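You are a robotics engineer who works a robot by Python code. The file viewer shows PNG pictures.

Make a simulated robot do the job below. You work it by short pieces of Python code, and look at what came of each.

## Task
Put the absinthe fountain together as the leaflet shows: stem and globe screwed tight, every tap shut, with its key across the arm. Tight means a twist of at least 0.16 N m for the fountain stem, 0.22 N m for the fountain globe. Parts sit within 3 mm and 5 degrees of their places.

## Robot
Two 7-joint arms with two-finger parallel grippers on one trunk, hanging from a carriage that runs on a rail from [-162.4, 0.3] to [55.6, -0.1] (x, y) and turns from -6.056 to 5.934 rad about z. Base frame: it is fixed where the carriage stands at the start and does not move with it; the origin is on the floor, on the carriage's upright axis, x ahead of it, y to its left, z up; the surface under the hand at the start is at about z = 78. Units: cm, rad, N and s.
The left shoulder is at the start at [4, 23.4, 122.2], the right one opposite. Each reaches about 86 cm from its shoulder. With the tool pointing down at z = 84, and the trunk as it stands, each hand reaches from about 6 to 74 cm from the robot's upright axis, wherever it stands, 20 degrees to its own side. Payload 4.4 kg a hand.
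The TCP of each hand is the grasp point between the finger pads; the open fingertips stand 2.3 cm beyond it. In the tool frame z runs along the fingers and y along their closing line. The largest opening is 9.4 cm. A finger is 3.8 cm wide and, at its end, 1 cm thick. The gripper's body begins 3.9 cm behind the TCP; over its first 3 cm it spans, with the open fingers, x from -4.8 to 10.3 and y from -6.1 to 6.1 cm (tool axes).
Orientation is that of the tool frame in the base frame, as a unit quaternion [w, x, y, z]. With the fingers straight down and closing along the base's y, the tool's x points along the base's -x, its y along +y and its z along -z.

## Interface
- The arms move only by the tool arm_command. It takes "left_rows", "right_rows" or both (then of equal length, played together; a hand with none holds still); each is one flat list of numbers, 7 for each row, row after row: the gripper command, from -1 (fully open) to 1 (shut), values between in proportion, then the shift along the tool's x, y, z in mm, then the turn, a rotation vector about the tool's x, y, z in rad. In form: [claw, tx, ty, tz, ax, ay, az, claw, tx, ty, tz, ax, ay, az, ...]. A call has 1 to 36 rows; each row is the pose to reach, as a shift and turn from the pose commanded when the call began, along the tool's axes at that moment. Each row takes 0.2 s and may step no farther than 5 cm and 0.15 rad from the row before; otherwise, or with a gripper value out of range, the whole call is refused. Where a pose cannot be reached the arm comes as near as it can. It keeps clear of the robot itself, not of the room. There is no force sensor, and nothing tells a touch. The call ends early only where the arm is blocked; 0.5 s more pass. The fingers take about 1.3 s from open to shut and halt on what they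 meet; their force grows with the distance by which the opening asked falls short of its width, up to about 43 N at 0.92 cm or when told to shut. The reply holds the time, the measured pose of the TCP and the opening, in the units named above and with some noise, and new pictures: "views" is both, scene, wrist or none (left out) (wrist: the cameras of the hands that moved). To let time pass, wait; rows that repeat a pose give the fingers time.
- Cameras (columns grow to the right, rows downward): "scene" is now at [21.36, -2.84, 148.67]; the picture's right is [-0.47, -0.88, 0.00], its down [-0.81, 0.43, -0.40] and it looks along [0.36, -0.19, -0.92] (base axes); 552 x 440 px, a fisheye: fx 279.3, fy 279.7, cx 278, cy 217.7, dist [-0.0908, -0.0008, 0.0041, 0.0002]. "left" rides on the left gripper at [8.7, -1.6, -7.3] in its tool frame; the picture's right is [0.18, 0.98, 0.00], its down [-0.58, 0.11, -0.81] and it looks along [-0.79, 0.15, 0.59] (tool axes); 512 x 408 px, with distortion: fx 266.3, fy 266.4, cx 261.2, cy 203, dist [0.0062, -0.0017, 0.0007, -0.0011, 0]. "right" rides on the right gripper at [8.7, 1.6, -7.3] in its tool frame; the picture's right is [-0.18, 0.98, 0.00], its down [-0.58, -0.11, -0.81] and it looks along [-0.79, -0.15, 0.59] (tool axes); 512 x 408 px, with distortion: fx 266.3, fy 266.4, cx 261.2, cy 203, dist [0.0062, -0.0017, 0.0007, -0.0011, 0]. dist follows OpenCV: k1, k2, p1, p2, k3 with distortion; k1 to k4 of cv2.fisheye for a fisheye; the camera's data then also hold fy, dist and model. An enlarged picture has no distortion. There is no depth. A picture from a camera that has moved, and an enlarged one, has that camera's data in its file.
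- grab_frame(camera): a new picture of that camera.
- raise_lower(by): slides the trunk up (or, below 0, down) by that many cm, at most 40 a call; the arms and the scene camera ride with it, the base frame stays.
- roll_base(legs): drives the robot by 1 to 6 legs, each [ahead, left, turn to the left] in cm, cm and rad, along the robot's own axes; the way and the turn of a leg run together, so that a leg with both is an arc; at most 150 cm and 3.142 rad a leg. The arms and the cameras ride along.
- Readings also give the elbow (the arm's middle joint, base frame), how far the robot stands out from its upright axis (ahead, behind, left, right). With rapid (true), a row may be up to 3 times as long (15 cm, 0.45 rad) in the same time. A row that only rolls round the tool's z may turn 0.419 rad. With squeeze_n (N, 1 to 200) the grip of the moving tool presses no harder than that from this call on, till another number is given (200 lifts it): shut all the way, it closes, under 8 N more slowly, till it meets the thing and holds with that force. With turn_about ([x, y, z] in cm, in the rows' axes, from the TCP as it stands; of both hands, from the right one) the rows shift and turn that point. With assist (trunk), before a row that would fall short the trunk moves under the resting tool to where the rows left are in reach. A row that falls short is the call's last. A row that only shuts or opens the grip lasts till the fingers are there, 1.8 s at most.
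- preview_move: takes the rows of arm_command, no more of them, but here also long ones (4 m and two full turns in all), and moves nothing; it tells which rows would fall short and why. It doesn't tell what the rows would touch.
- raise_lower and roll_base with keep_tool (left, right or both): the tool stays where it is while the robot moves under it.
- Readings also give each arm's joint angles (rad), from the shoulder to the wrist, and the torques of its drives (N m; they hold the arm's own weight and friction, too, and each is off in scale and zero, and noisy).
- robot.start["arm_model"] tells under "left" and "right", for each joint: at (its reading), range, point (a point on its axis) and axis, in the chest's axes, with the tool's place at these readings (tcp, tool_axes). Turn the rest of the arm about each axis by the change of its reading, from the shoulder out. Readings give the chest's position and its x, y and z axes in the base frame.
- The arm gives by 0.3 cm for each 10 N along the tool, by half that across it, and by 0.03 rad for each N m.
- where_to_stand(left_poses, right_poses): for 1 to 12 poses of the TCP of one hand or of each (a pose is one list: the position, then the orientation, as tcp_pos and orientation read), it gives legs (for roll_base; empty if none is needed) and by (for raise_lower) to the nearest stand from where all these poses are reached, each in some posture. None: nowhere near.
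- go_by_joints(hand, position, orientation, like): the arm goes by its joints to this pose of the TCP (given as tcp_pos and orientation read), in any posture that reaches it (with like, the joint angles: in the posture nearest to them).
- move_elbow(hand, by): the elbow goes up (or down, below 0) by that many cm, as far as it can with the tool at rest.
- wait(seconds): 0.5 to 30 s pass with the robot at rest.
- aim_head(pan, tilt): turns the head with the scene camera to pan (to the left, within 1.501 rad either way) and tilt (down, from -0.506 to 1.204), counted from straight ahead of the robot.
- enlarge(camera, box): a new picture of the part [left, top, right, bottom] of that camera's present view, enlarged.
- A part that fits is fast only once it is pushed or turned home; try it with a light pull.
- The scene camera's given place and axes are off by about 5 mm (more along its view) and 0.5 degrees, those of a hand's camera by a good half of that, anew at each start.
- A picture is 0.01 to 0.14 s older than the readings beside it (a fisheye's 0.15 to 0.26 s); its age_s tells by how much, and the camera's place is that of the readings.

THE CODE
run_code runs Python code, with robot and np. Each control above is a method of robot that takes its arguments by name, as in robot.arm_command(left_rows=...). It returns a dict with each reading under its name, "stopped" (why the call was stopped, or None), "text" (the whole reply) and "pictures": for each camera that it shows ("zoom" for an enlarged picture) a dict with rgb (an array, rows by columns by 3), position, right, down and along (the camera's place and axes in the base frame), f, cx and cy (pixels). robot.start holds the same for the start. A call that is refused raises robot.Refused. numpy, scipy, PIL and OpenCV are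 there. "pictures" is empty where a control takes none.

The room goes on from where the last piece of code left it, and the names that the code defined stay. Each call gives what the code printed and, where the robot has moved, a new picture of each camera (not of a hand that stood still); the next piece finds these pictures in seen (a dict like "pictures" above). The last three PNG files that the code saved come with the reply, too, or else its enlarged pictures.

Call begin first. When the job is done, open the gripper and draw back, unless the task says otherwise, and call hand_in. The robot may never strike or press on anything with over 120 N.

Request:
begin()

```text
The code runs in /workdir/runs/start0.
time: 0.0
left_tcp_pos: [50.4, 15.28, 109.3]
left_orientation: [0.001, 0.0, 1.0, 0.0]
left_gripper_width: 9.42
left_joint angles: [1.213, 0.56, -0.991, 1.848, 1.363, -2.011, 1.154]
left_joint torques: [20.15, 1.3, 8.82, 2.12, 0.13, 0.02, 0.2]
left_elbow: [35.39, 40.99, 112.35]
right_tcp_pos: [52.32, -26.17, 103.74]
right_orientation: [0.001, 0.0, 1.0, 0.0]
right_gripper_width: 9.41
right_joint angles: [0.97, 0.71, -0.771, 1.805, 1.187, -2.011, 0.826]
right_joint torques: [12.94, 2.6, 10.49, 3.09, -0.1, 0.09, 0.05]
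right_elbow: [29.79, -46.19, 107.33]
trunk travel left (down, up): [-35.9, 41.1]
robot x, y, heading: [0.15, -0.2, -0.005]
stands out: [57.8, 9.4, 49.0, 54.6]
chest position: [-0.07, 0.01, 122.12]
chest axes: [[1.0, 0.0, 0.0], [0.0, 1.0, 0.0], [0.0, 0.0, 1.0]]
head pan, tilt: [-0.487, 1.155]
at 0 s; pictures: scene, right, left
```

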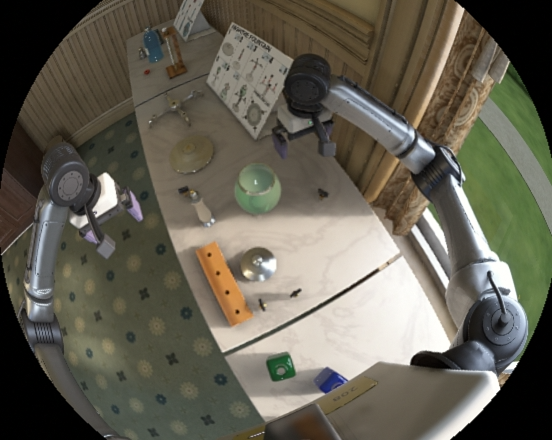

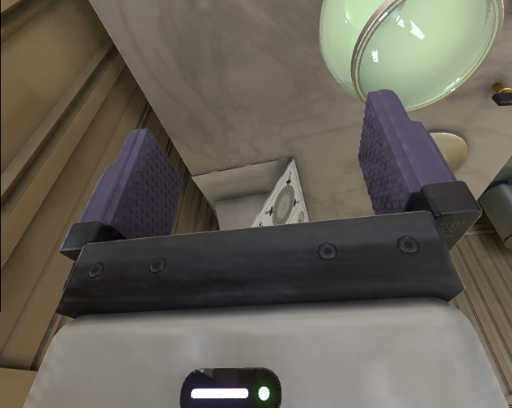

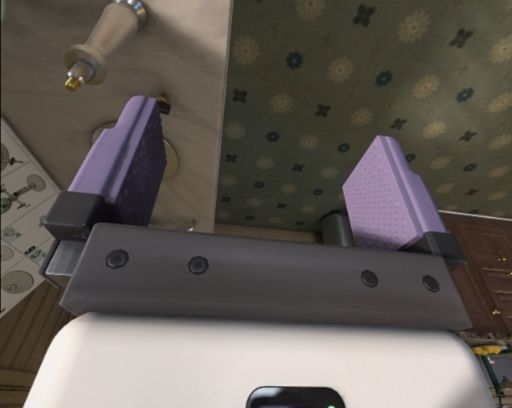

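```python
from PIL import Image
import cv2, json
print({k:(v if k not in('pictures','text') else '') for k,v in robot.start.items()})
for c,p in robot.start['pictures'].items():
    print(c,{k:v for k,v in p.items() if k!='rgb'})
r=robot.enlarge(camera='scene',box=[195,15,305,145])
print(r['text'])
print({k:v for k,v in r['pictures']['zoom'].items() if k!='rgb'}, r['pictures']['zoom']['rgb'].shape)
r=robot.enlarge(camera='scene',box=[135,80,295,240])
r=robot.enlarge(camera='scene',box=[180,170,350,340])
```

```text
{'stopped': None, 'text': '', 'time': 0.0, 'left_tcp_pos': [50.4, 15.28, 109.3], 'left_orientation': [0.001, 0.0, 1.0, 0.0], 'left_gripper_width': 9.42, 'left_joint angles': [1.213, 0.56, -0.991, 1.848, 1.363, -2.011, 1.154], 'left_joint torques': [20.15, 1.3, 8.82, 2.12, 0.13, 0.02, 0.2], 'left_elbow': [35.39, 40.99, 112.35], 'right_tcp_pos': [52.32, -26.17, 103.74], 'right_orientation': [0.001, 0.0, 1.0, 0.0], 'right_gripper_width': 9.41, 'right_joint angles': [0.97, 0.71, -0.771, 1.805, 1.187, -2.011, 0.826], 'right_joint torques': [12.94, 2.6, 10.49, 3.09, -0.1, 0.09, 0.05], 'right_elbow': [29.79, -46.19, 107.33], 'trunk travel left (down, up)': [-35.9, 41.1], 'robot x, y, heading': [0.15, -0.2, -0.005], 'stands out': [57.8, 9.4, 49.0, 54.6], 'chest position': [-0.07, 0.01, 122.12], 'chest axes': [[1.0, 0.0, 0.0], [0.0, 1.0, 0.0], [0.0, 0.0, 1.0]], 'head pan, tilt': [-0.487, 1.155], 'pictures': '', 'arm_model': {'left': {'at': [1.21353, 0.5599, -0.99152, 1.849, 1.3631, -2.0101, 1.15401], 'range': [[-1.15192, 2.96706], [-0.40143, 2.56563], [-2.56563, 2.56563], [0.03491, 2.51327], [-2.86234, 2.86234], [-2.00713, 2.00713], [-3.00197, 3.00197]], 'point': [[4.0, 16.14, 0.0], [4.0, 23.43, 0.0], [12.92, 29.4, -3.33], [35.63, 41.11, -9.98], [42.35, 33.47, -6.13],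 [50.47, 15.15, 3.28], [50.46, 15.15, -2.22]], 'axis': [[0.0, -1.0, 0.0], [0.3497, 0.0, 0.9369], [-0.7938, -0.5311, 0.2963], [-0.0203, -0.4639, -0.8857], [-0.3664, 0.8276, -0.4251], [-0.9144, -0.4048, 0.0001], [0.0001, -0.0001, 1.0]], 'slides': [False, False, False, False, False, False, False], 'tcp': [50.46, 15.16, -12.92], 'tool_axes': [[-1.0, 0.0001, 0.0001], [0.0001, 1.0, 0.0001], [-0.0001, 0.0001, -1.0]]}, 'right': {'at': [0.97023, 0.71, -0.77144, 1.80519, 1.18613, -2.0101, 0.82589], 'range': [[-1.15192, 2.96706], [-0.40143, 2.56563], [-2.56563, 2.56563], [0.03491, 2.51327], [-2.86234, 2.86234], [-2.00713, 2.00713], [-3.00197, 3.00197]], 'point': [[4.0, -16.14, 0.0], [4.0, -23.44, 0.0], [11.03, -30.76, -4.81], [29.87, -46.19, -15.0], [38.73, -40.86, -11.64], [52.31, -26.13, -2.23], [52.31, -26.13, -7.73]], 'axis': [[0.0, -1.0, 0.0], [-0.5651, 0.0, -0.825], [0.6256, -0.6519, -0.4286], [0.0085, -0.5436, 0.8393], [0.6135, 0.6657, 0.4249], [0.7352, -0.6779, 0.0006], [0.0002, -0.0007, -1.0]], 'slides': [False, False, False, False, False, False, False], 'tcp': [52.31, -26.14, -18.43], 'tool_axes': [[-1.0, 0.0, -0.0002], [0.0, 1.0, -0.0007], [0.0002, -0.0007, -1.0]]}}}
scene {'position': array([ 21.36,  -2.84, 148.67]), 'right': array([-0.4686, -0.8834,  0.    ]), 'down': array([-0.8085,  0.4288, -0.403 ]), 'along': array([ 0.3561, -0.1889, -0.9152]), 'f': 279.3, 'cx': 278.0, 'cy': 217.7, 'fy': 279.7, 'dist': array([-0.0908, -0.0008,  0.0041,  0.0002]), 'model': 'fisheye', 'age_s': 0.22}
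right {'position': array([ 43.53, -24.49, 111.14]), 'right': array([ 1.851e-01,  9.827e-01, -3.000e-04]), 'down': array([ 0.581 , -0.1091,  0.8066]), 'along': array([ 0.7926, -0.1495, -0.5911]), 'f': 266.3, 'cx': 261.2, 'cy': 203.0, 'fy': 266.4, 'dist': array([ 0.0062, -0.0017,  0.0007, -0.0011,  0.    ]), 'model': 'radial', 'age_s': 0.03}
left {'position': array([ 41.85,  13.43, 116.71]), 'right': array([-1.828e-01,  9.831e-01,  5.000e-04]), 'down': array([0.5817, 0.1078, 0.8062]), 'along': array([ 0.7926,  0.1477, -0.5916]), 'f': 266.3, 'cx': 261.2, 'cy': 203.0, 'fy': 266.4, 'dist': array([ 0.0062, -0.0017,  0.0007, -0.0011,  0.    ]), 'model': 'radial', 'age_s': 0.034}
2.62 times; it has an f, cx and cy of its own
{'position': array([ 21.36,  -2.84, 148.67]), 'right': array([-0.4686, -0.8834,  0.    ]), 'down': array([-0.8085,  0.4288, -0.403 ]), 'along': array([ 0.3561, -0.1889, -0.9152]), 'f': 732.4, 'cx': 382.0, 'cy': 748.5, 'age_s': 0.22} (552, 552, 3)
at 0 s; pictures: 002_zoom.png, 003_zoom.png, 004_zoom.png
```

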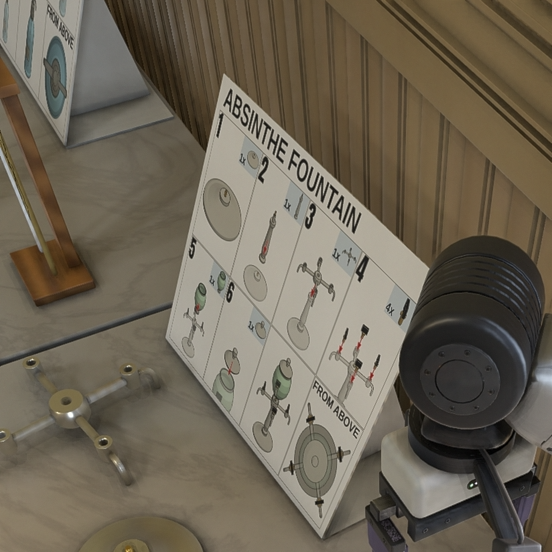

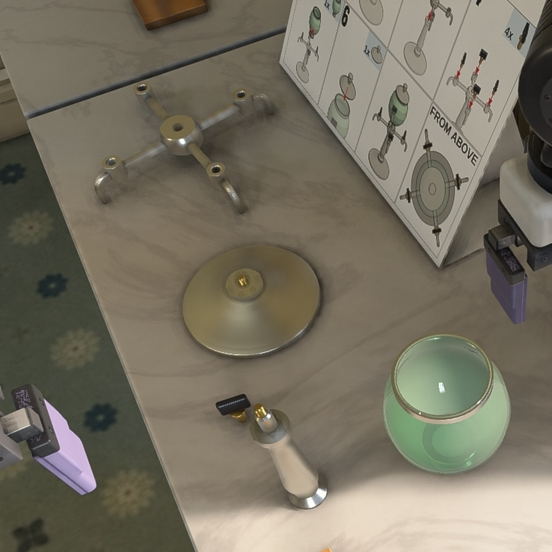

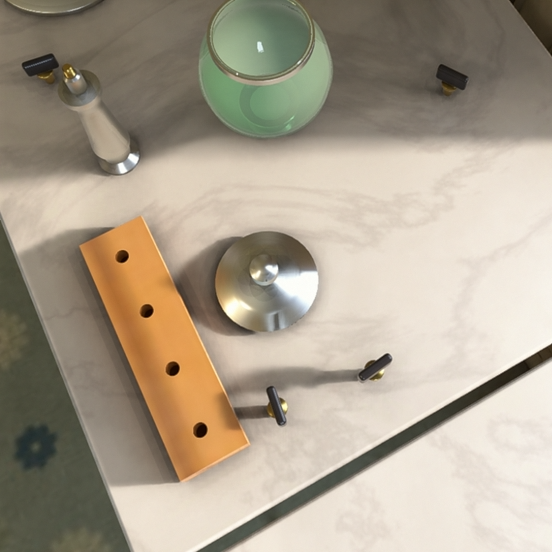

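```python
r=robot.enlarge(camera='scene',box=[205,30,260,85])
r=robot.enlarge(camera='scene',box=[240,50,295,105])
r=robot.enlarge(camera='scene',box=[210,75,280,145])
```

```text
at 0 s; pictures: 005_zoom.png, 006_zoom.png, 007_zoom.png
```

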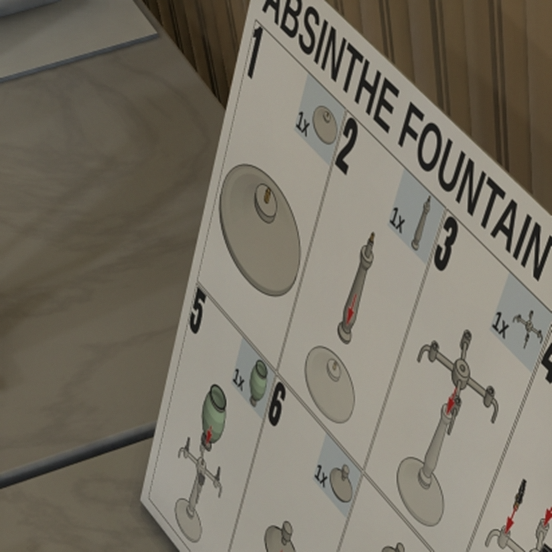

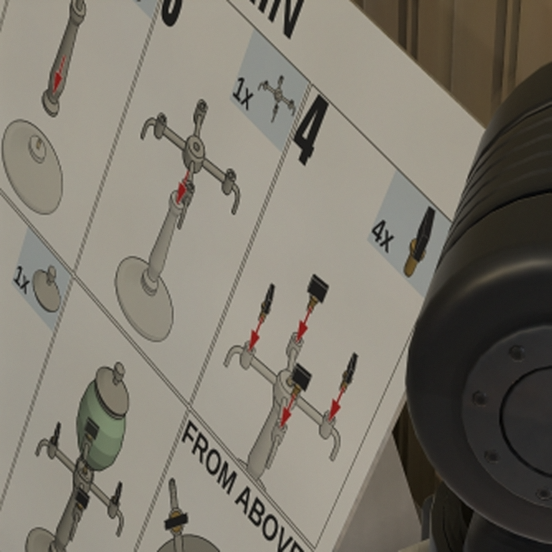

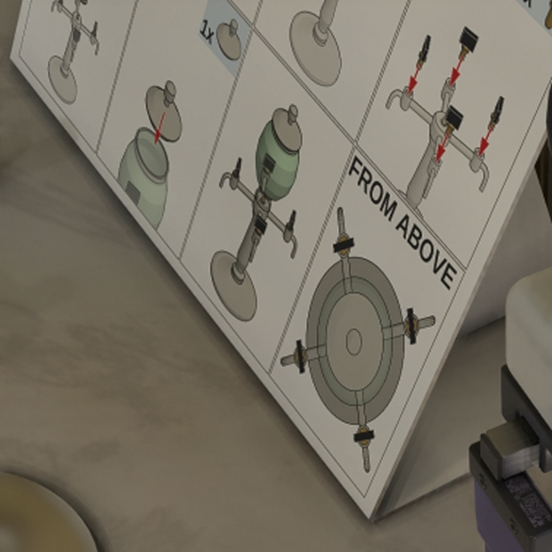

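```python
from scipy.spatial.transform import Rotation as Rot
np.set_printoptions(precision=3,suppress=True,linewidth=160)
def ray(p,u,v):
    m=p.get('model')
    fx=p['f']; fy=p.get('fy',fx)
    K=np.array([[fx,0,p['cx']],[0,fy,p['cy']],[0,0,1.]])
    pt=np.array([[[u,v]]],float)
    if m=='fisheye':
        x,y=cv2.fisheye.undistortPoints(pt,K,np.array(p['dist'],float))[0,0]
    elif m=='radial':
        x,y=cv2.undistortPoints(pt,K,np.array(p['dist'],float))[0,0]
    else:
        x,y=(u-p['cx'])/fx,(v-p['cy'])/fy
    d=x*np.array(p['right'])+y*np.array(p['down'])+np.array(p['along'])
    return np.array(p['position'],float),d/np.linalg.norm(d)
def onz(p,u,v,z):
    o,d=ray(p,u,v); return o+d*(z-o[2])/d[2]
def proj(p,P):
    P=np.atleast_2d(np.array(P,float))-np.array(p['position'])
    C=np.stack([P@np.array(p['right']),P@np.array(p['down']),P@np.array(p['along'])],1)
    fx=p['f']; fy=p.get('fy',fx)
    K=np.array([[fx,0,p['cx']],[0,fy,p['cy']],[0,0,1.]])
    m=p.get('model')
    if m=='fisheye':
        return cv2.fisheye.projectPoints(C[None],np.zeros(3),np.zeros(3),K,np.array(p['dist'],float))[0][0]
    if m=='radial':
        return cv2.projectPoints(C,np.zeros(3),np.zeros(3),K,np.array(p['dist'],float))[0][:,0]
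    return np.stack([fx*C[:,0]/C[:,2]+p['cx'],fy*C[:,1]/C[:,2]+p['cy']],1)
def tri(obs):
    A=np.zeros((3,3));b=np.zeros(3);rs=[]
    for p,u,v in obs:
        o,d=ray(p,u,v);M=np.eye(3)-np.outer(d,d);A+=M;b+=M@o;rs.append((o,M))
    X=np.linalg.solve(A,b)
    return X,[round(float(np.linalg.norm(M@(X-o))),2) for o,M in rs]
def zoom(cam,box):
    return robot.enlarge(camera=cam,box=[int(round(b)) for b in box])['pictures']['zoom']
S0=robot.start['pictures']['scene']
for n,(u,v) in dict(spider=(178,108),base=(192,155),stem=(208,220),globe=(257,200),lid=(258,266),k1=(188,194),k2=(323,196),k3=(294,296),k4=(262,304),rack=(222,285)).items():
    print(n,onz(S0,u,v,78))
z1=zoom('scene',[170,175,230,235])
z2=zoom('scene',[250,270,310,330])
z3=zoom('scene',[140,75,215,150])
```

```text
spider [108.983  -4.718  78.   ]
base [82.083 -2.942 78.   ]
stem [57.515  0.411 78.   ]
globe [ 56.541 -14.713  78.   ]
lid [39.169 -6.39  78.   ]
k1 [68.509  2.942 78.   ]
k2 [ 48.808 -32.19   78.   ]
k3 [ 27.776 -10.847  78.   ]
k4 [29.719 -2.696 78.   ]
rack [38.816  4.375 78.   ]
at 0 s; pictures: 008_zoom.png, 009_zoom.png, 010_zoom.png
```

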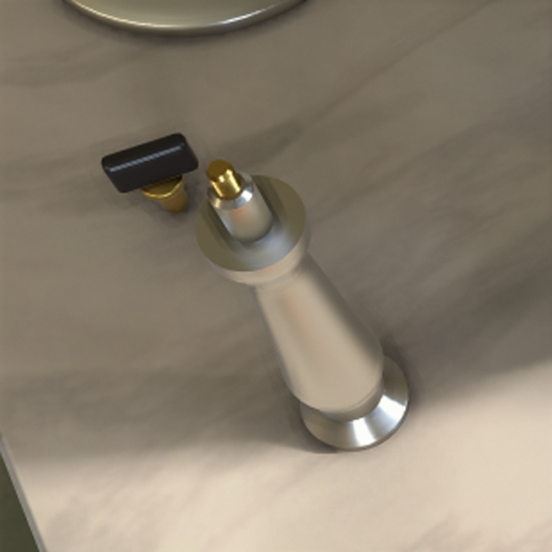

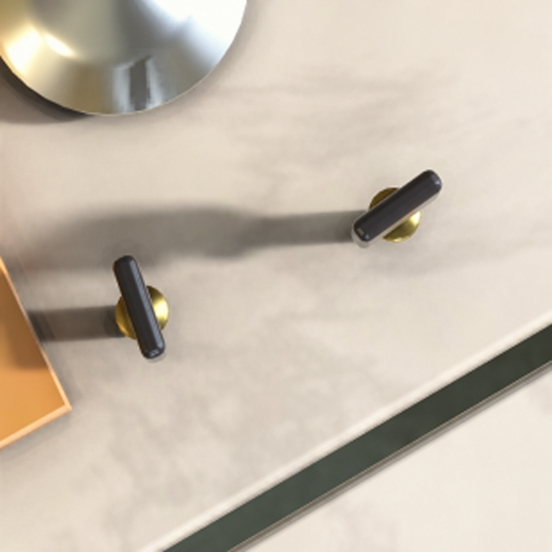

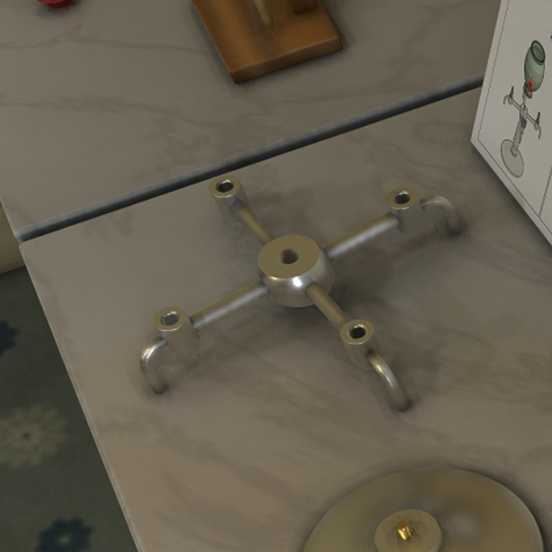

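```python
V={}
def save(p,name):
    Image.fromarray(p['rgb']).save(name+'.png')
r=robot.aim_head(pan=-1.2,tilt=0.6);V['a']=r['pictures']['scene'];save(V['a'],'a')
r=robot.aim_head(pan=-0.2,tilt=0.5);V['b']=r['pictures']['scene'];save(V['b'],'b')
r=robot.aim_head(pan=-0.1,tilt=1.0);V['c']=r['pictures']['scene'];save(V['c'],'c')
print(r['text'])
```

```text
time: 4.5
left_tcp_pos: [50.4, 15.28, 109.3]
left_orientation: [0.001, 0.0, 1.0, 0.0]
left_gripper_width: 9.42
left_joint angles: [1.213, 0.56, -0.991, 1.848, 1.363, -2.011, 1.154]
left_joint torques: [20.27, 1.18, 9.06, 1.93, 0.08, -0.02, 0.14]
left_elbow: [35.39, 40.99, 112.35]
right_tcp_pos: [52.32, -26.17, 103.74]
right_orientation: [0.001, 0.0, 1.0, 0.0]
right_gripper_width: 9.41
right_joint angles: [0.97, 0.71, -0.771, 1.805, 1.187, -2.011, 0.826]
right_joint torques: [12.43, 3.53, 10.5, 2.84, -0.16, 0.15, -0.12]
right_elbow: [29.79, -46.19, 107.33]
trunk travel left (down, up): [-35.9, 41.1]
robot x, y, heading: [0.15, -0.2, -0.005]
stands out: [57.8, 9.4, 49.0, 54.6]
chest position: [-0.07, 0.01, 122.12]
chest axes: [[1.0, 0.0, 0.0], [0.0, 1.0, 0.0], [0.0, 0.0, 1.0]]
head pan, tilt: [-0.098, 1.0]
at 4 s; pictures: scene, a.png, b.png, c.png
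```

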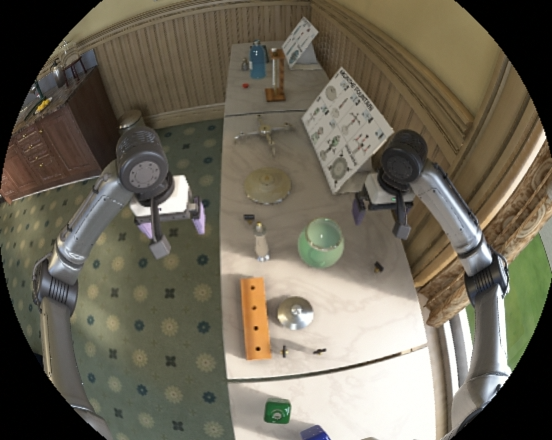

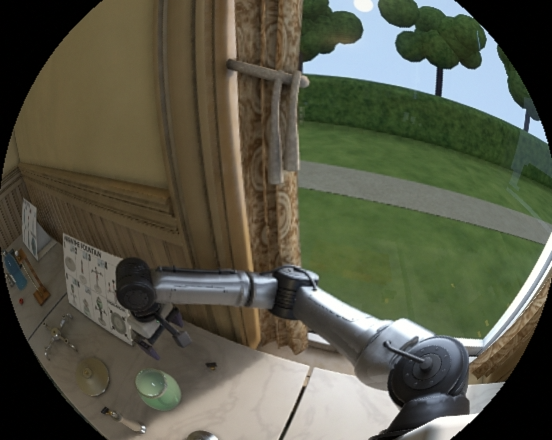

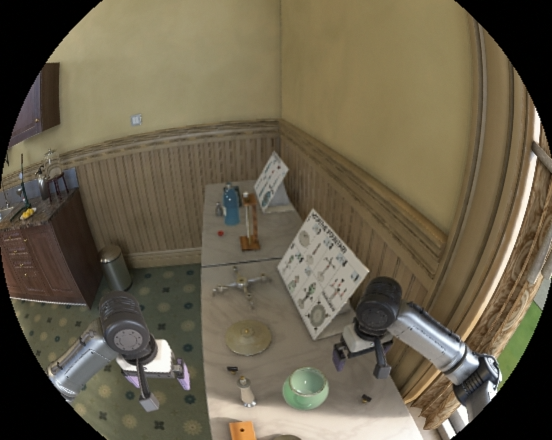

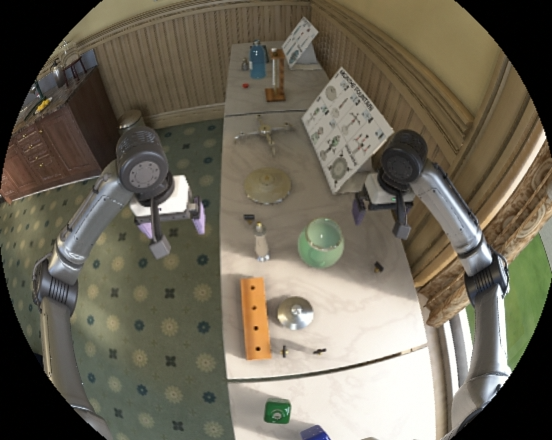

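```python
c=V['c'];b=V['b'];a=V['a']
print(c['position'],b['position'],a['position'])
for uv in [(427,345),(226,378),(224,116),(410,260),(334,194),(300,122),(230,44),(310,44),(325,75)]:
    print(uv,onz(c,*uv,78))
for uv in [(310,365),(250,348),(200,328),(135,345),(262,345)]:
    print('a',uv,onz(a,*uv,78))
for uv in [(204,266),(316,338),(277,264),(400,395),(300,215)]:
    print('b',uv,onz(b,*uv,78))
print('leaflet top corners',tri([(c,340,69),(b,312,209),(a,64,235),(S0,232,22)]),tri([(c,394,130),(b,369,268)]))
```

```text
[ 23.13  -0.7  149.71] [ 25.22  -1.89 153.95] [ 19.29  -8.53 153.02]
(427, 345) [ 21.686 -43.48   78.   ]
(226, 378) [22.266 12.625 78.   ]
(224, 116) [124.227  13.27   78.   ]
(410, 260) [ 49.551 -44.257  78.   ]
(334, 194) [ 76.39  -24.494  78.   ]
(300, 122) [115.514 -19.065  78.   ]
(230, 44) [224.553  15.255  78.   ]
(310, 44) [215.876 -43.032  78.   ]
(325, 75) [160.991 -40.763  78.   ]
a (310, 365) [ 22.95  -43.787  78.   ]
a (250, 348) [ 41.716 -43.203  78.   ]
a (200, 328) [ 59.656 -43.104  78.   ]
a (135, 345) [ 76.027 -25.043  78.   ]
a (262, 345) [ 38.819 -45.662  78.   ]
b (204, 266) [124.395  11.562  78.   ]
b (316, 338) [ 77.043 -25.448  78.   ]
b (277, 264) [120.296 -20.865  78.   ]
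b (400, 395) [ 45.031 -43.525  78.   ]
b (300, 215) [162.539 -42.979  78.   ]
leaflet top corners (array([123.336, -36.239, 101.649]), [0.73, 0.32, 0.54, 0.82]) (array([ 85.691, -44.582,  98.294]), [0.14, 0.14])
at 4 s; pictures: none, as the robot has not moved
```

```python
ZA={}
ZA['stem']=zoom('scene',[230,205,295,270]); ZA['globe']=zoom('scene',[288,210,353,275]); ZA['base']=zoom('scene',[235,155,300,220]); ZA['spider']=zoom('scene',[230,100,300,170])
r=robot.raise_lower(by=20)
r=robot.aim_head(pan=-1.2,tilt=0.8);V['a2']=r['pictures']['scene'];save(V['a2'],'a2')
r=robot.aim_head(pan=-0.2,tilt=0.6);V['b2']=r['pictures']['scene'];save(V['b2'],'b2')
r=robot.aim_head(pan=-0.1,tilt=1.1);V['c2']=r['pictures']['scene']
print(r['text'])
```

```text
time: 12.2
left_tcp_pos: [50.43, 15.12, 129.38]
left_orientation: [0.001, 0.0, 1.0, 0.0]
left_gripper_width: 9.42
left_joint angles: [1.216, 0.559, -0.991, 1.848, 1.367, -2.012, 1.155]
left_joint torques: [20.8, 1.5, 8.96, 1.99, 0.09, 0.03, 0.15]
left_elbow: [35.77, 41.2, 132.33]
right_tcp_pos: [52.29, -26.07, 123.71]
right_orientation: [0.001, 0.0, 1.0, 0.0]
right_gripper_width: 9.41
right_joint angles: [0.974, 0.71, -0.773, 1.806, 1.189, -2.011, 0.827]
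right_joint torques: [13.01, 2.23, 10.57, 3.24, -0.18, 0.07, -0.12]
right_elbow: [29.98, -46.13, 127.13]
trunk travel left (down, up): [-55.9, 21.1]
robot x, y, heading: [0.15, -0.2, -0.005]
stands out: [57.8, 9.4, 49.0, 54.7]
chest position: [0.01, 0.06, 142.07]
chest axes: [[1.0, 0.0, 0.0], [0.0, 1.0, 0.0], [0.0, 0.0, 1.0]]
head pan, tilt: [-0.099, 1.096]
at 12 s; pictures: scene, right, left, a2.png, b2.png
```

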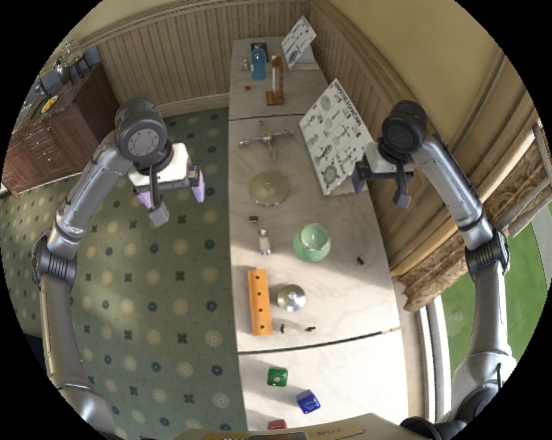

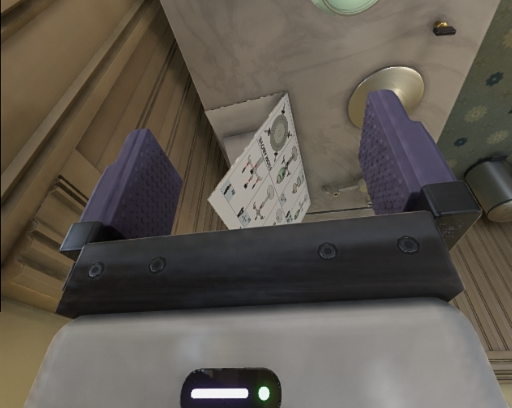

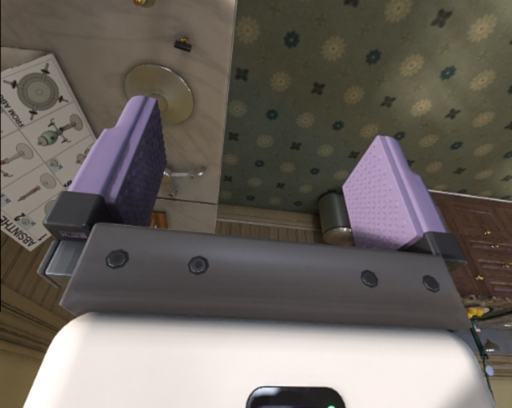

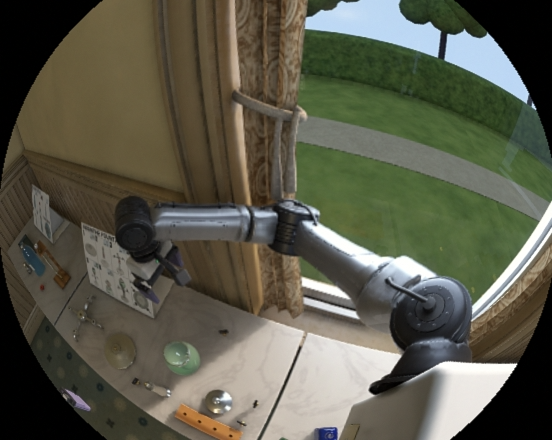

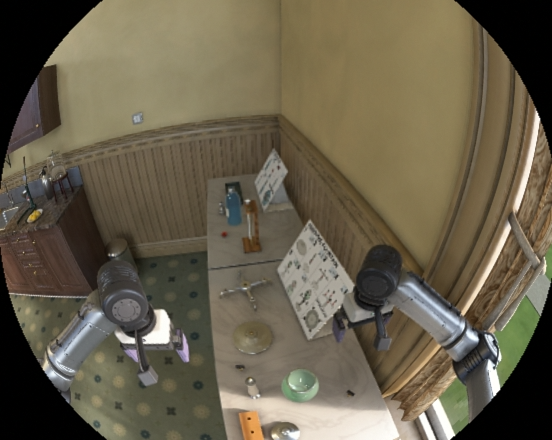

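```python
a2,b2,c2=V['a2'],V['b2'],V['c2']
print('tieback L',tri([(a,232,65),(a2,237,96)]))
print('tieback R',tri([(a,304,80),(a2,301,115)]))
print('frame foot',tri([(a,260,340),(a2,260,310)]))
print('dado end',tri([(a,179,228),(a2,187,199)]))
print('table corner R',tri([(c,427,345),(c2,399,327),(a,310,365),(a2,305,332)]))
print('table corner L',tri([(c,226,378),(c2,238,352)]))
print('room corner',tri([(b,279,120),(b2,278,115)]))
print('lid knob',tri([(c,294,314),(c2,290,297)]))
# arm model
AM=robot.start['arm_model']
def fk(hand,q,chest_p,chest_ax):
    m=AM[hand];R=np.eye(3);t=np.zeros(3);pts=[]
    for i in range(7):
        p=R@np.array(m['point'][i])+t; ax=R@np.array(m['axis'][i]); ax/=np.linalg.norm(ax)
        pts.append(p)
        Q=Rot.from_rotvec(ax*(q[i]-m['at'][i])).as_matrix()
        R=Q@R; t=Q@(t-p)+p
    tcp=R@np.array(m['tcp'])+t; Rt=R@np.array(m['tool_axes']).T
    C=np.array(chest_ax).T
    return np.array([C@p+chest_p for p in pts]),C@tcp+chest_p,C@Rt
print(fk('right',r['right_joint angles'],np.array(r['chest position']),r['chest axes']))
```

```text
tieback L (array([ 46.129, -54.384, 151.443]), [0.0, 0.0])
tieback R (array([ 32.806, -55.671, 148.466]), [0.12, 0.12])
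frame foot (array([ 38.204, -42.296,  87.037]), [0.63, 0.63])
dado end (array([107.484, -93.331,  70.842]), [0.0, 0.0])
table corner R (array([ 22.277, -41.613,  81.701]), [0.6, 0.31, 0.62, 0.27])
table corner L (array([22.081, 11.771, 82.454]), [0.24, 0.24])
room corner (array([243.288, -46.96 , 121.373]), [0.29, 0.29])
lid knob (array([40.728, -6.942, 69.834]), [0.18, 0.18])
(array([[  4.01 , -16.08 , 142.07 ],
       [  4.01 , -23.38 , 142.07 ],
       [ 11.058, -30.7  , 137.287],
       [ 29.936, -46.127, 127.164],
       [ 38.778, -40.782, 130.547],
       [ 52.308, -26.025, 139.986],
       [ 52.312, -26.024, 134.486]]), array([ 52.319, -26.033, 123.786]), array([[-1.   , -0.001,  0.001],
       [-0.001,  1.   , -0.001],
       [-0.001, -0.001, -1.   ]]))
at 12 s; pictures: none, as the robot has not moved
```

```python
def q2R(q): return Rot.from_quat([q[1],q[2],q[3],q[0]]).as_matrix()
def R2q(R):
    x,y,z,w=Rot.from_matrix(R).as_quat(); return [float(w),float(x),float(y),float(z)]
def Rz(a): return Rot.from_rotvec([0,0,a]).as_matrix()
RD=np.diag([-1.,1,-1])
def down(yaw_deg): return Rz(np.radians(yaw_deg))@RD   # camera sits on the side opposite to yaw direction and looks along yaw
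last=None; cmd={}; grip={'left':-1.,'right':-1.}
def upd(r):
    global last; last=r
    if r.get('stopped'): print('STOPPED:',r['stopped'])
    return r
def meas(h,r=None):
    r=r or last; return np.array(r[h+'_tcp_pos'],float),q2R(r[h+'_orientation'])
def sync(hs=('left','right')):
    for h in hs: cmd[h]=meas(h)
def st(hs=('left','right')):
    for h in hs:
        p,R=meas(h)
        print(h,'p',p,'dp',p-cmd[h][0],'dr',Rot.from_matrix(R@cmd[h][1].T).as_rotvec(),'w',last[h+'_gripper_width'],'elbow',last[h+'_elbow'],'\n   q',last[h+'_joint angles'],'tau',last[h+'_joint torques'])
def interp(p0,R0,p1,R1,step=2.5,rstep=0.12,ease=True,nmin=1):
    rv=Rot.from_matrix(R0.T@R1).as_rotvec()
    n=max(np.linalg.norm(p1-p0)/step,np.linalg.norm(rv)/rstep)
    if ease and n>1: 
        n=int(np.ceil(n))+2; w=np.ones(n); w[0]=w[-1]=0.33; w[1]=w[-2]=0.67
    else:
        n=max(int(np.ceil(n)),nmin); w=np.ones(n)
    s=np.cumsum(w)/w.sum()
    return [(p0+(p1-p0)*t,R0@Rot.from_rotvec(rv*t).as_matrix()) for t in s]
def mkrows(h,poses,g):
    p0,R0=cmd[h]; rows=[]
    for p,R in poses:
        rows+= [float(g)]+list(R0.T@(p-p0)*10)+list(Rot.from_matrix(R0.T@R).as_rotvec())
    return [float(x) for x in rows]
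def play(h,poses,views=None,**kw):
    i=0
    while i<len(poses):
        ch=[]
        for P in poses[i:i+36]:
            if Rot.from_matrix(cmd[h][1].T@P[1]).magnitude()>3.0: break
            ch.append(P)
        i+=len(ch)
        a={h+'_rows':mkrows(h,ch,grip[h])}; a.update(kw)
        if views and i>=len(poses): a['views']=views
        r=upd(robot.arm_command(**a))
        if r['stopped']:
            sync([h]); return False
        cmd[h]=ch[-1]
    return True
def move(h,p=None,R=None,step=2.5,rstep=0.12,views=None,**kw):
    p0,R0=cmd[h]
    p=p0 if p is None else np.array(p,float); R=R0 if R is None else R
    return play(h,interp(p0,R0,p,R,step,rstep),views=views,**kw)
def rel(h,d,**kw): return move(h,cmd[h][0]+np.array(d,float),**kw)
def prev(h,wps):
    p0,R0=cmd[h]; poses=[]
    for p,R in wps:
        p=np.array(p,float); poses+=interp(p0,R0,p,R,10,0.4,ease=False); p0,R0=p,R
    r=robot.preview_move(**{h+'_rows':mkrows(h,poses,grip[h])}); print(r['text']); return r
def setgrip(h,g,**kw):
    grip[h]=float(g); return play(h,[cmd[h]],**kw)
def wgrip(w): return 1-2*w/9.4
def joints(h,p,R,like=None):
    a=dict(hand=h,position=[float(x) for x in p],orientation=R2q(R))
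    if like is not None: a['like']=[float(x) for x in like]
    r=upd(robot.go_by_joints(**a))
    if r['stopped']: sync([h])
    else: cmd[h]=(np.array(p,float),R)
    return r
def grab(c): return robot.grab_frame(camera=c)['pictures'][c]
r=upd(robot.roll_base(legs=[[0,0,0.55]])); sync(); st()
h=0.55
r=upd(robot.roll_base(legs=[[25*np.cos(h),-25*np.sin(h),0]])); sync(); 
r=upd(robot.aim_head(pan=-0.6,tilt=1.2)); print(r['text'])
```

```text
left p [ 35.17  39.28 129.23] dp [0. 0. 0.] dr [0. 0. 0.] w 9.42 elbow [8.94, 53.54, 131.87] 
   q [1.216, 0.559, -0.991, 1.848, 1.367, -2.011, 1.155] tau [21.05, 1.01, 8.57, 1.67, 0.11, -0.1, 0.17]
right p [ 58.32   5.03 123.73] dp [0. 0. 0.] dr [0. 0. 0.] w 9.41 elbow [50.18, -23.83, 126.99] 
   q [0.974, 0.71, -0.773, 1.806, 1.189, -2.011, 0.827] tau [12.83, 3.09, 11.03, 3.26, -0.05, 0.11, -0.13]
time: 17.7
left_tcp_pos: [60.47, 39.1, 129.37]
left_orientation: [0.001, -0.271, 0.963, -0.001]
left_gripper_width: 9.42
left_joint angles: [1.216, 0.559, -0.991, 1.848, 1.367, -2.012, 1.155]
left_joint torques: [20.24, 1.14, 8.73, 1.99, 0.17, 0.02, 0.14]
left_elbow: [34.31, 53.56, 132.11]
right_tcp_pos: [83.38, 4.98, 123.7]
right_orientation: [0.0, -0.271, 0.963, 0.001]
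right_gripper_width: 9.41
right_joint angles: [0.974, 0.71, -0.773, 1.806, 1.189, -2.011, 0.827]
right_joint torques: [12.98, 2.47, 10.49, 2.74, -0.12, 0.02, -0.04]
right_elbow: [74.83, -23.99, 127.31]
trunk travel left (down, up): [-55.8, 21.2]
robot x, y, heading: [25.26, -0.22, 0.55]
stands out: [57.8, 9.4, 49.0, 54.7]
chest position: [25.09, 0.05, 142.15]
chest axes: [[0.8533, 0.5214, 0.0], [-0.5214, 0.8533, 0.0], [0.0, 0.0, 1.0]]
head pan, tilt: [-0.599, 1.199]
at 18 s; pictures: scene, right, left
```

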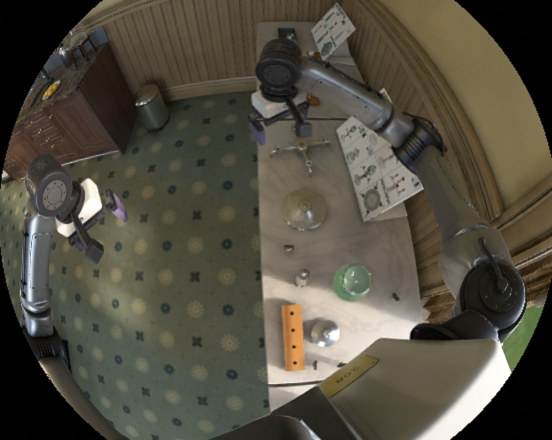

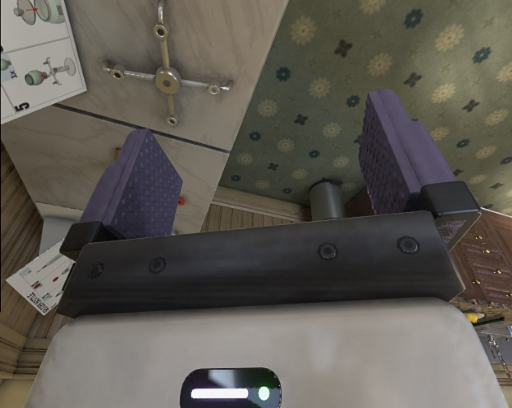

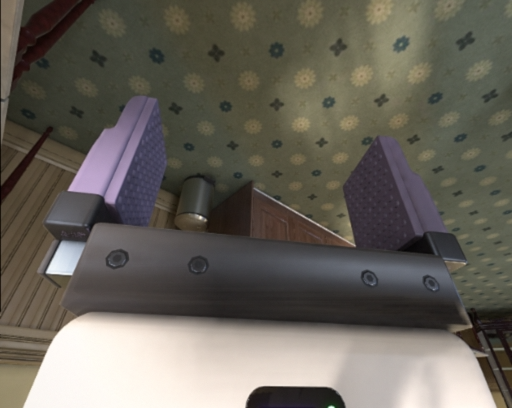

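```python
V['d']=seen['scene']
ZB={}
ZB['base']=zoom('scene',[275,180,335,240]); ZB['stem']=zoom('scene',[268,235,328,295]); ZB['globe']=zoom('scene',[322,252,382,312])
for k in ['base','stem','globe']:
    Image.fromarray(np.hstack([ZA[k]['rgb'],ZB[k]['rgb']])).save('p_'+k+'.png')
```

```text
at 18 s; pictures: p_base.png, p_stem.png, p_globe.png
```

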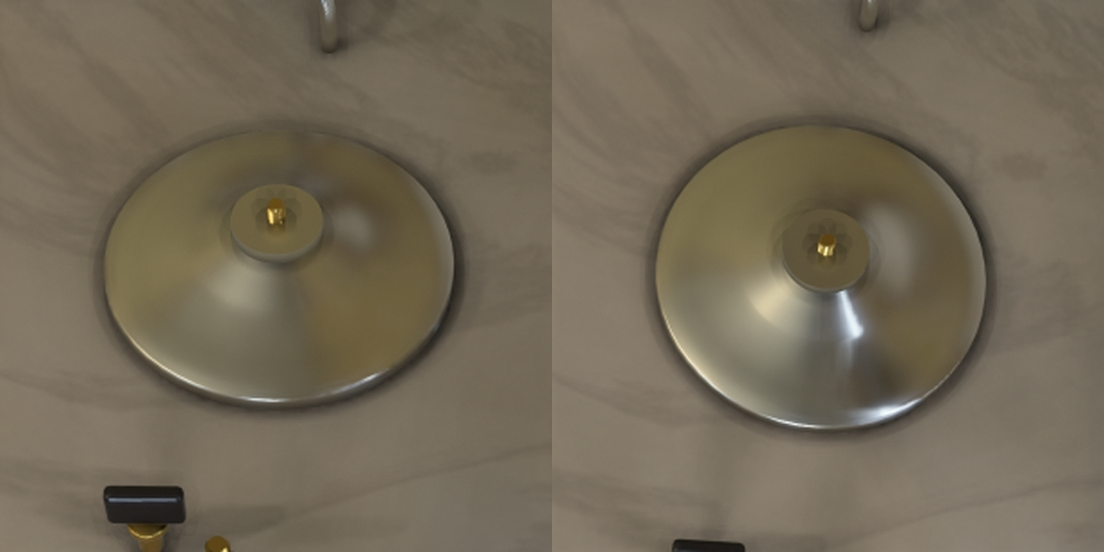

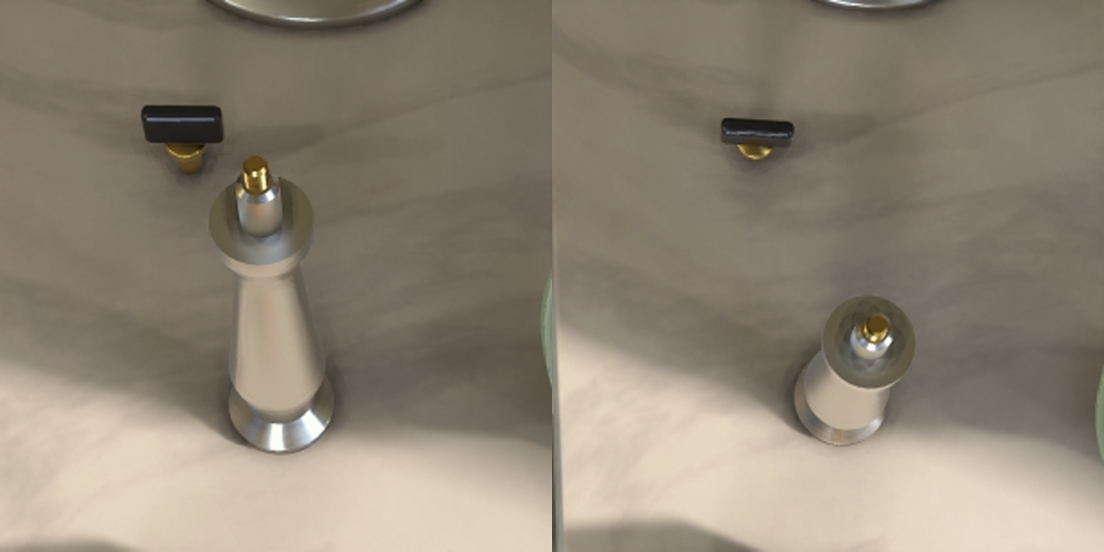

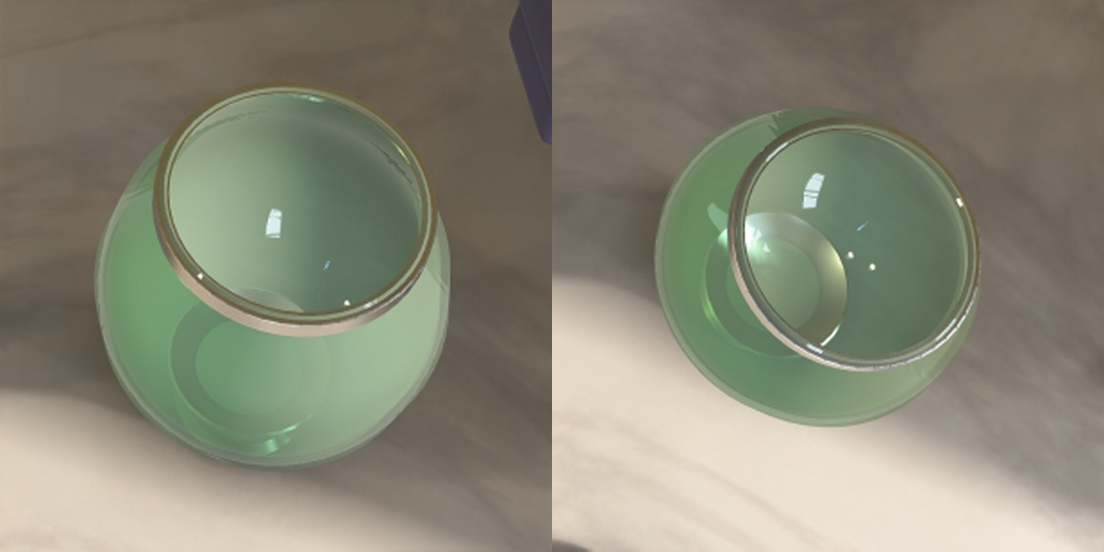

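```python
def T2(k,a,b): return tri([(ZA[k],*a),(ZB[k],b[0]-552,b[1])])
print('base stud top',T2('base',(276,204),(827,241)))
print('base boss',T2('base',(277,221),(826,250)))
print('base rim c',T2('base',(279,263),(821,276)))
print('stem top',T2('stem',(255,164),(877,326)))
print('stem collar',T2('stem',(261,219),(869,341)))
print('stem foot',T2('stem',(281,406),(840,400)))
print('key top',T2('stem',(182,112),(758,127)))
print('globe rim',T2('globe',(295,203),(855,243)))
def rad(p,c,e,z): return np.linalg.norm(onz(p,*c,z)-onz(p,*e,z))
print('base dia',rad(ZA['base'],(105,263),(454,263),78.5),'boss',rad(ZA['base'],(230,221),(324,221),81))
print('stem collar dia',rad(ZA['stem'],(209,219),(314,219),92),'post',rad(ZA['stem'],(238,200),(281,200),94),'foot',rad(ZA['stem'],(229,406),(334,406),78))
print('globe rim dia',rad(ZA['globe'],(153,203),(438,203),93),'belly',rad(ZA['globe'],(95,285),(451,280),87))
```

```text
base stud top (array([82.262, -3.124, 81.906]), [0.1, 0.1])
base boss (array([82.307, -3.16 , 80.747]), [0.13, 0.13])
base rim c (array([82.115, -3.148, 78.111]), [0.13, 0.13])
stem top (array([56.946,  0.232, 95.29 ]), [0.09, 0.09])
stem collar (array([57.   ,  0.216, 91.807]), [0.11, 0.11])
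stem foot (array([56.821,  0.233, 77.916]), [0.1, 0.1])
key top (array([68.094,  3.197, 81.667]), [0.1, 0.1])
globe rim (array([ 53.987, -14.878,  92.786]), [0.1, 0.1])
base dia 15.518467256271618 boss 4.090998600747172
stem collar dia 3.3979206638521102 post 1.351083568811707 foot 3.9957988657280445
globe rim dia 8.992804297386291 belly 12.149375660635762
at 18 s; pictures: none, as the robot has not moved
```

```python
from scipy.optimize import least_squares
CAM={}
for h in ['left','right']:
    p=robot.start['pictures'][h]; tp,tR=meas(h,robot.start)
    A=np.stack([p['right'],p['down'],p['along']],1)
    U,_,Vt=np.linalg.svd(tR.T@A)
    CAM[h]=(tR.T@(p['position']-tp),U@Vt)
    print(h,CAM[h])
def chest(): return np.array(last['chest position'],float),np.array(last['chest axes'],float)
def ik(h,p,R,q0,ch=None,w=0.02):
    cp,ca=ch or chest(); rg=np.array(AM[h]['range']); q0=np.clip(np.array(q0,float),rg[:,0]+1e-3,rg[:,1]-1e-3)
    def f(q):
        _,t,Rt=fk(h,q,cp,ca)
        return np.r_[(t-p),20*Rot.from_matrix(Rt@R.T).as_rotvec(),w*(q-q0)]
    s=least_squares(f,q0,bounds=(rg[:,0],rg[:,1]))
    e=np.linalg.norm(s.fun[:6]); pts,_,_=fk(h,s.x,cp,ca)
    return s.x,e,min((s.x-rg[:,0]).min(),(rg[:,1]-s.x).min()),pts
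def iks(h,p,R,ch=None,n=14,show=5):
    rg=np.array(AM[h]['range']); rs=np.random.RandomState(0); out=[]
    for i in range(n):
        q0=last[h+'_joint angles'] if i==0 else rg[:,0]+(rg[:,1]-rg[:,0])*(0.15+0.7*rs.rand(7))
        q,e,m,pts=ik(h,np.array(p,float),R,q0,ch)
        if e<0.1: out.append((m,q,pts,i))
    out.sort(key=lambda x:-x[0])
    for m,q,pts,i in out[:show]: print(i,round(m,2),q.round(2),'elbow',pts[3].round(0),'wrist',pts[5].round(0))
    return out
def toolR(z,x):
    z=np.array(z,float);z/=np.linalg.norm(z);x=np.array(x,float);x=x-z*(x@z);x/=np.linalg.norm(x)
    return np.stack([x,np.cross(z,x),z],1)
def lookpose(h,target,az,el,dist,roll=0,pix=(256,115)):
    # view direction azimuth az, elevation el (deg, negative looks down); roll 0: picture upside as tool x up
    a,e=np.radians(az),np.radians(el); d=np.array([np.cos(a)*np.cos(e),np.sin(a)*np.cos(e),np.sin(e)])
    cp,cR=CAM[h]; v=cR@np.array([(pix[0]-261.2)/266.3,(pix[1]-203)/266.3,1]); v/=np.linalg.norm(v)
    A=toolR(v,[1,0,0]); B=toolR(d,[0,0,1])@Rz(np.radians(roll))
    R=B@A.T
    return np.array(target,float)-d*dist-R@cp,R
cp,ca=chest(); ch=(np.array([cp[0],cp[1],130]),ca)
for roll in (-90,-60,60,90):
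    p,R=lookpose('left',[56,-4,86],-55,-8,34,roll)
    print(roll,p,'z',R[:,2],'x',R[:,0]); iks('left',p,R,ch,show=3)
```

```text
left (array([ 8.535, -1.85 , -7.427]), array([[ 0.183, -0.583, -0.791],
       [ 0.983,  0.108,  0.148],
       [-0.001, -0.805,  0.593]]))
right (array([ 8.775,  1.68 , -7.418]), array([[-0.185, -0.583, -0.791],
       [ 0.983, -0.109, -0.149],
       [ 0.001, -0.805,  0.593]]))
-90 [40.891 12.926 90.218] z [ 0.92  -0.323 -0.22 ] x [0.347 0.934 0.08 ]
6 0.32 [-0.72  0.2  -0.42  2.2  -2.    0.44  0.14] elbow [ -6.  16. 100.] wrist [26. 18. 94.]
1 0.32 [-0.72  0.19 -0.42  2.2  -2.    0.44  0.13] elbow [ -6.  16. 100.] wrist [26. 18. 94.]
9 0.32 [ 0.23  0.75 -1.64  2.2  -1.21 -0.71 -0.13] elbow [ 10.  45. 101.] wrist [26. 18. 94.]
-60 [40.64  13.001 88.759] z [ 0.926 -0.37   0.076] x [0.29  0.825 0.486]
9 0.53 [ 0.12  0.73 -1.53  1.99 -1.96 -0.67  0.1 ] elbow [  8.  43. 100.] wrist [26. 19. 88.]
8 0.53 [ 0.11  0.73 -1.53  1.99 -1.96 -0.67  0.1 ] elbow [  8.  43. 100.] wrist [26. 19. 88.]
2 0.53 [ 0.25  0.72 -1.7   1.99 -1.86 -0.78  0.04] elbow [ 11.  45. 101.] wrist [26. 19. 88.]
60 [44.281 15.857 86.973] z [ 0.134 -0.956  0.26 ] x [-0.874  0.009  0.486]
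0 0.44 [-0.1   0.26 -0.48  1.54  2.02 -1.57  0.28] elbow [11. 28. 93.] wrist [42. 31. 83.]
3 0.4 [ 0.89  0.51 -2.16  1.54  0.31  1.1   2.4 ] elbow [ 30.  49. 107.] wrist [42. 31. 83.]
12 0.28 [-0.16  0.12 -0.3   1.54  1.88 -1.73  0.35] elbow [12. 24. 93.] wrist [42. 31. 83.]
90 [45.096 16.224 88.156] z [ 0.006 -1.    -0.007] x [-0.997 -0.007  0.08 ]
0 0.5 [ 0.01  0.35 -0.61  1.67  1.87 -1.51 -0.01] elbow [13. 33. 94.] wrist [45. 32. 88.]
12 0.33 [-0.07  0.22 -0.42  1.67  1.73 -1.68  0.03] elbow [13. 28. 93.] wrist [45. 32. 88.]
3 0.3 [ 1.08  0.5  -2.26  1.67  0.19  0.87  2.1 ] elbow [ 33.  51. 112.] wrist [45. 32. 88.]
at 18 s; pictures: none, as the robot has not moved
```

```python
upd(robot.raise_lower(by=-10)); sync()
p,R=lookpose('left',[56,-4,86],-60,-10,38,-60)
print(p)
q,e,m,pts=ik('left',p+[0,6,10],R,[0.12,0.73,-1.53,1.99,-1.96,-0.67,0.1]); print(q,e,m,pts)
joints('left',p+[0,6,10],R,q); st(['left'])
move('left',p,R); st(['left'])
L1=grab('left')
```

```text
[40.266 17.591 90.245]
[ 0.297  1.088 -1.485  2.277 -1.949 -0.532  0.303] 1.437081367057176e-05 0.23600286044519336 [[ 20.176  15.738 132.261]
 [ 16.374  21.959 132.261]
 [ 12.49   31.249 127.27 ]
 [  5.092  52.243 113.069]
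 [ 11.906  46.448 106.876]
 [ 25.828  30.902  99.487]
 [ 30.734  28.426  99.739]]
left p [ 40.24  23.63 100.31] dp [-0.026  0.039  0.065] dr [-0.     0.001  0.004] w 9.42 elbow [4.92, 52.23, 112.82] 
   q [0.291, 1.086, -1.475, 2.286, -1.929, -0.524, 0.284] tau [5.7, 10.01, 3.94, 7.29, -0.39, -0.74, 0.14]
left p [40.32 17.48 90.21] dp [ 0.054 -0.111 -0.035] dr [-0.001  0.002  0.005] w 9.42 elbow [7.95, 46.86, 105.43] 
   q [0.216, 0.84, -1.564, 1.984, -2.073, -0.637, 0.307] tau [3.96, 5.56, 3.13, 7.88, -0.23, -0.65, 0.14]
at 26 s; pictures: scene, right, left
```

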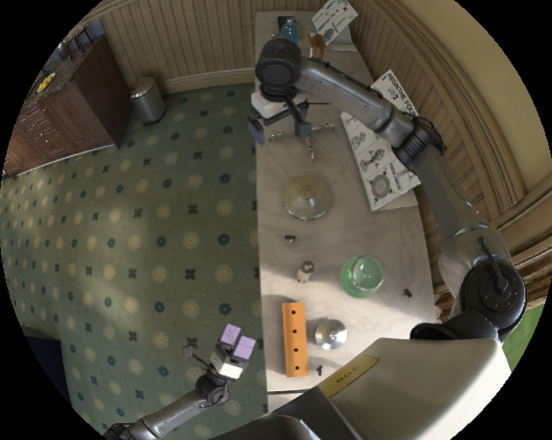

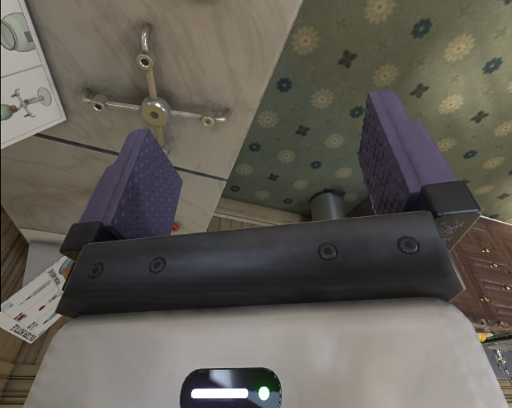

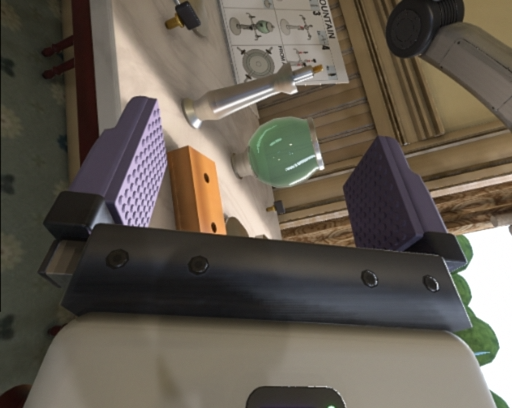

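```python
from PIL import ImageDraw
def zoom_at(cam,X,half,ref=None):
    ref=ref or grab(cam)
    X=np.array(X,float); c=proj(ref,X)[0]
    d=X-ref['position']; e1=np.cross(d,[0,0,1.]); e1/=np.linalg.norm(e1); e2=np.cross(d,e1); e2/=np.linalg.norm(e2)
    P=proj(ref,[X+half*(a*e1+b*e2) for a,b in [(1,0),(-1,0),(0,1),(0,-1),(.8,.8),(-.8,.8),(.8,-.8),(-.8,-.8)]])
    H,W=ref['rgb'].shape[:2]
    box=[max(0,P[:,0].min()),max(0,P[:,1].min()),min(W,P[:,0].max()),min(H,P[:,1].max())]
    return zoom(cam,box)
def plane_view(p,X,e1,e2,half,N=640,o1=0,o2=0,tick=1,grid=True):
    # e1 to the right, e2 up
    s=(np.arange(N)-(N-1)/2)/N*2*half
    P=np.array(X,float)+s[None,:,None]*e1-s[:,None,None]*e2
    uv=proj(p,P.reshape(-1,3)).reshape(N,N,2).astype(np.float32)
    img=cv2.remap(p['rgb'],uv[...,0],uv[...,1],cv2.INTER_CUBIC)
    im=Image.fromarray(img).convert('RGBA'); ov=Image.new('RGBA',im.size,(0,0,0,0)); d=ImageDraw.Draw(ov)
    k=N/2/half
    if grid:
        for t in np.arange(np.ceil((o1-half)/tick)*tick,o1+half,tick):
            x=(t-o1)*k+(N-1)/2; d.line([x,0,x,N],fill=(0,255,255,45)); d.text((x+2,2),'%g'%round(t,2),fill=(255,255,0,255))
        for t in np.arange(np.ceil((o2-half)/tick)*tick,o2+half,tick):
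            y=-(t-o2)*k+(N-1)/2; d.line([0,y,N,y],fill=(0,255,255,45)); d.text((2,y-11),'%g'%round(t,2),fill=(255,255,0,255))
    return np.array(Image.alpha_composite(im,ov).convert('RGB'))
def side(p,X,half,**kw):
    X=np.array(X,float); d=X-p['position']; d[2]=0; d/=np.linalg.norm(d); e1=np.array([d[1],-d[0],0])
    print('side view: e1',e1,'cam',p['position'],'X',X)
    return plane_view(p,X,e1,np.array([0,0,1.]),half,o2=X[2],**kw)
def top(p,X,half,**kw):
    X=np.array(X,float); return plane_view(p,X,np.array([1.,0,0]),np.array([0,1.,0]),half,o1=X[0],o2=X[1],**kw)
def out(name,*imgs): Image.fromarray(np.hstack(imgs)).save(name+'.png')
X=[56.9,0.23,86.5]; zs=zoom_at('left',X,10,L1); a_=side(zs,X,10)
X=[54,-14.9,85.5]; zg=zoom_at('left',X,9,L1); b_=side(zg,X,9)
out('s1',a_,b_)
X=[68.1,3.2,80]; zk=zoom_at('left',X,3,L1); a_=side(zk,X,3,tick=.5)
X=[56.9,0.23,92.5]; zk2=zoom_at('left',X,4,L1); b_=side(zk2,X,4,tick=.5)
out('s2',a_,b_)
```

```text
side view: e1 [-0.823 -0.568  0.   ] cam [37.44 28.41 92.89] X [56.9   0.23 86.5 ]
side view: e1 [-0.934 -0.357  0.   ] cam [37.44 28.41 92.89] X [ 54.  -14.9  85.5]
side view: e1 [-0.635 -0.772  0.   ] cam [37.44 28.41 92.89] X [68.1  3.2 80. ]
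side view: e1 [-0.823 -0.568  0.   ] cam [37.44 28.41 92.89] X [56.9   0.23 92.5 ]
at 26 s; pictures: s1.png, s2.png
```

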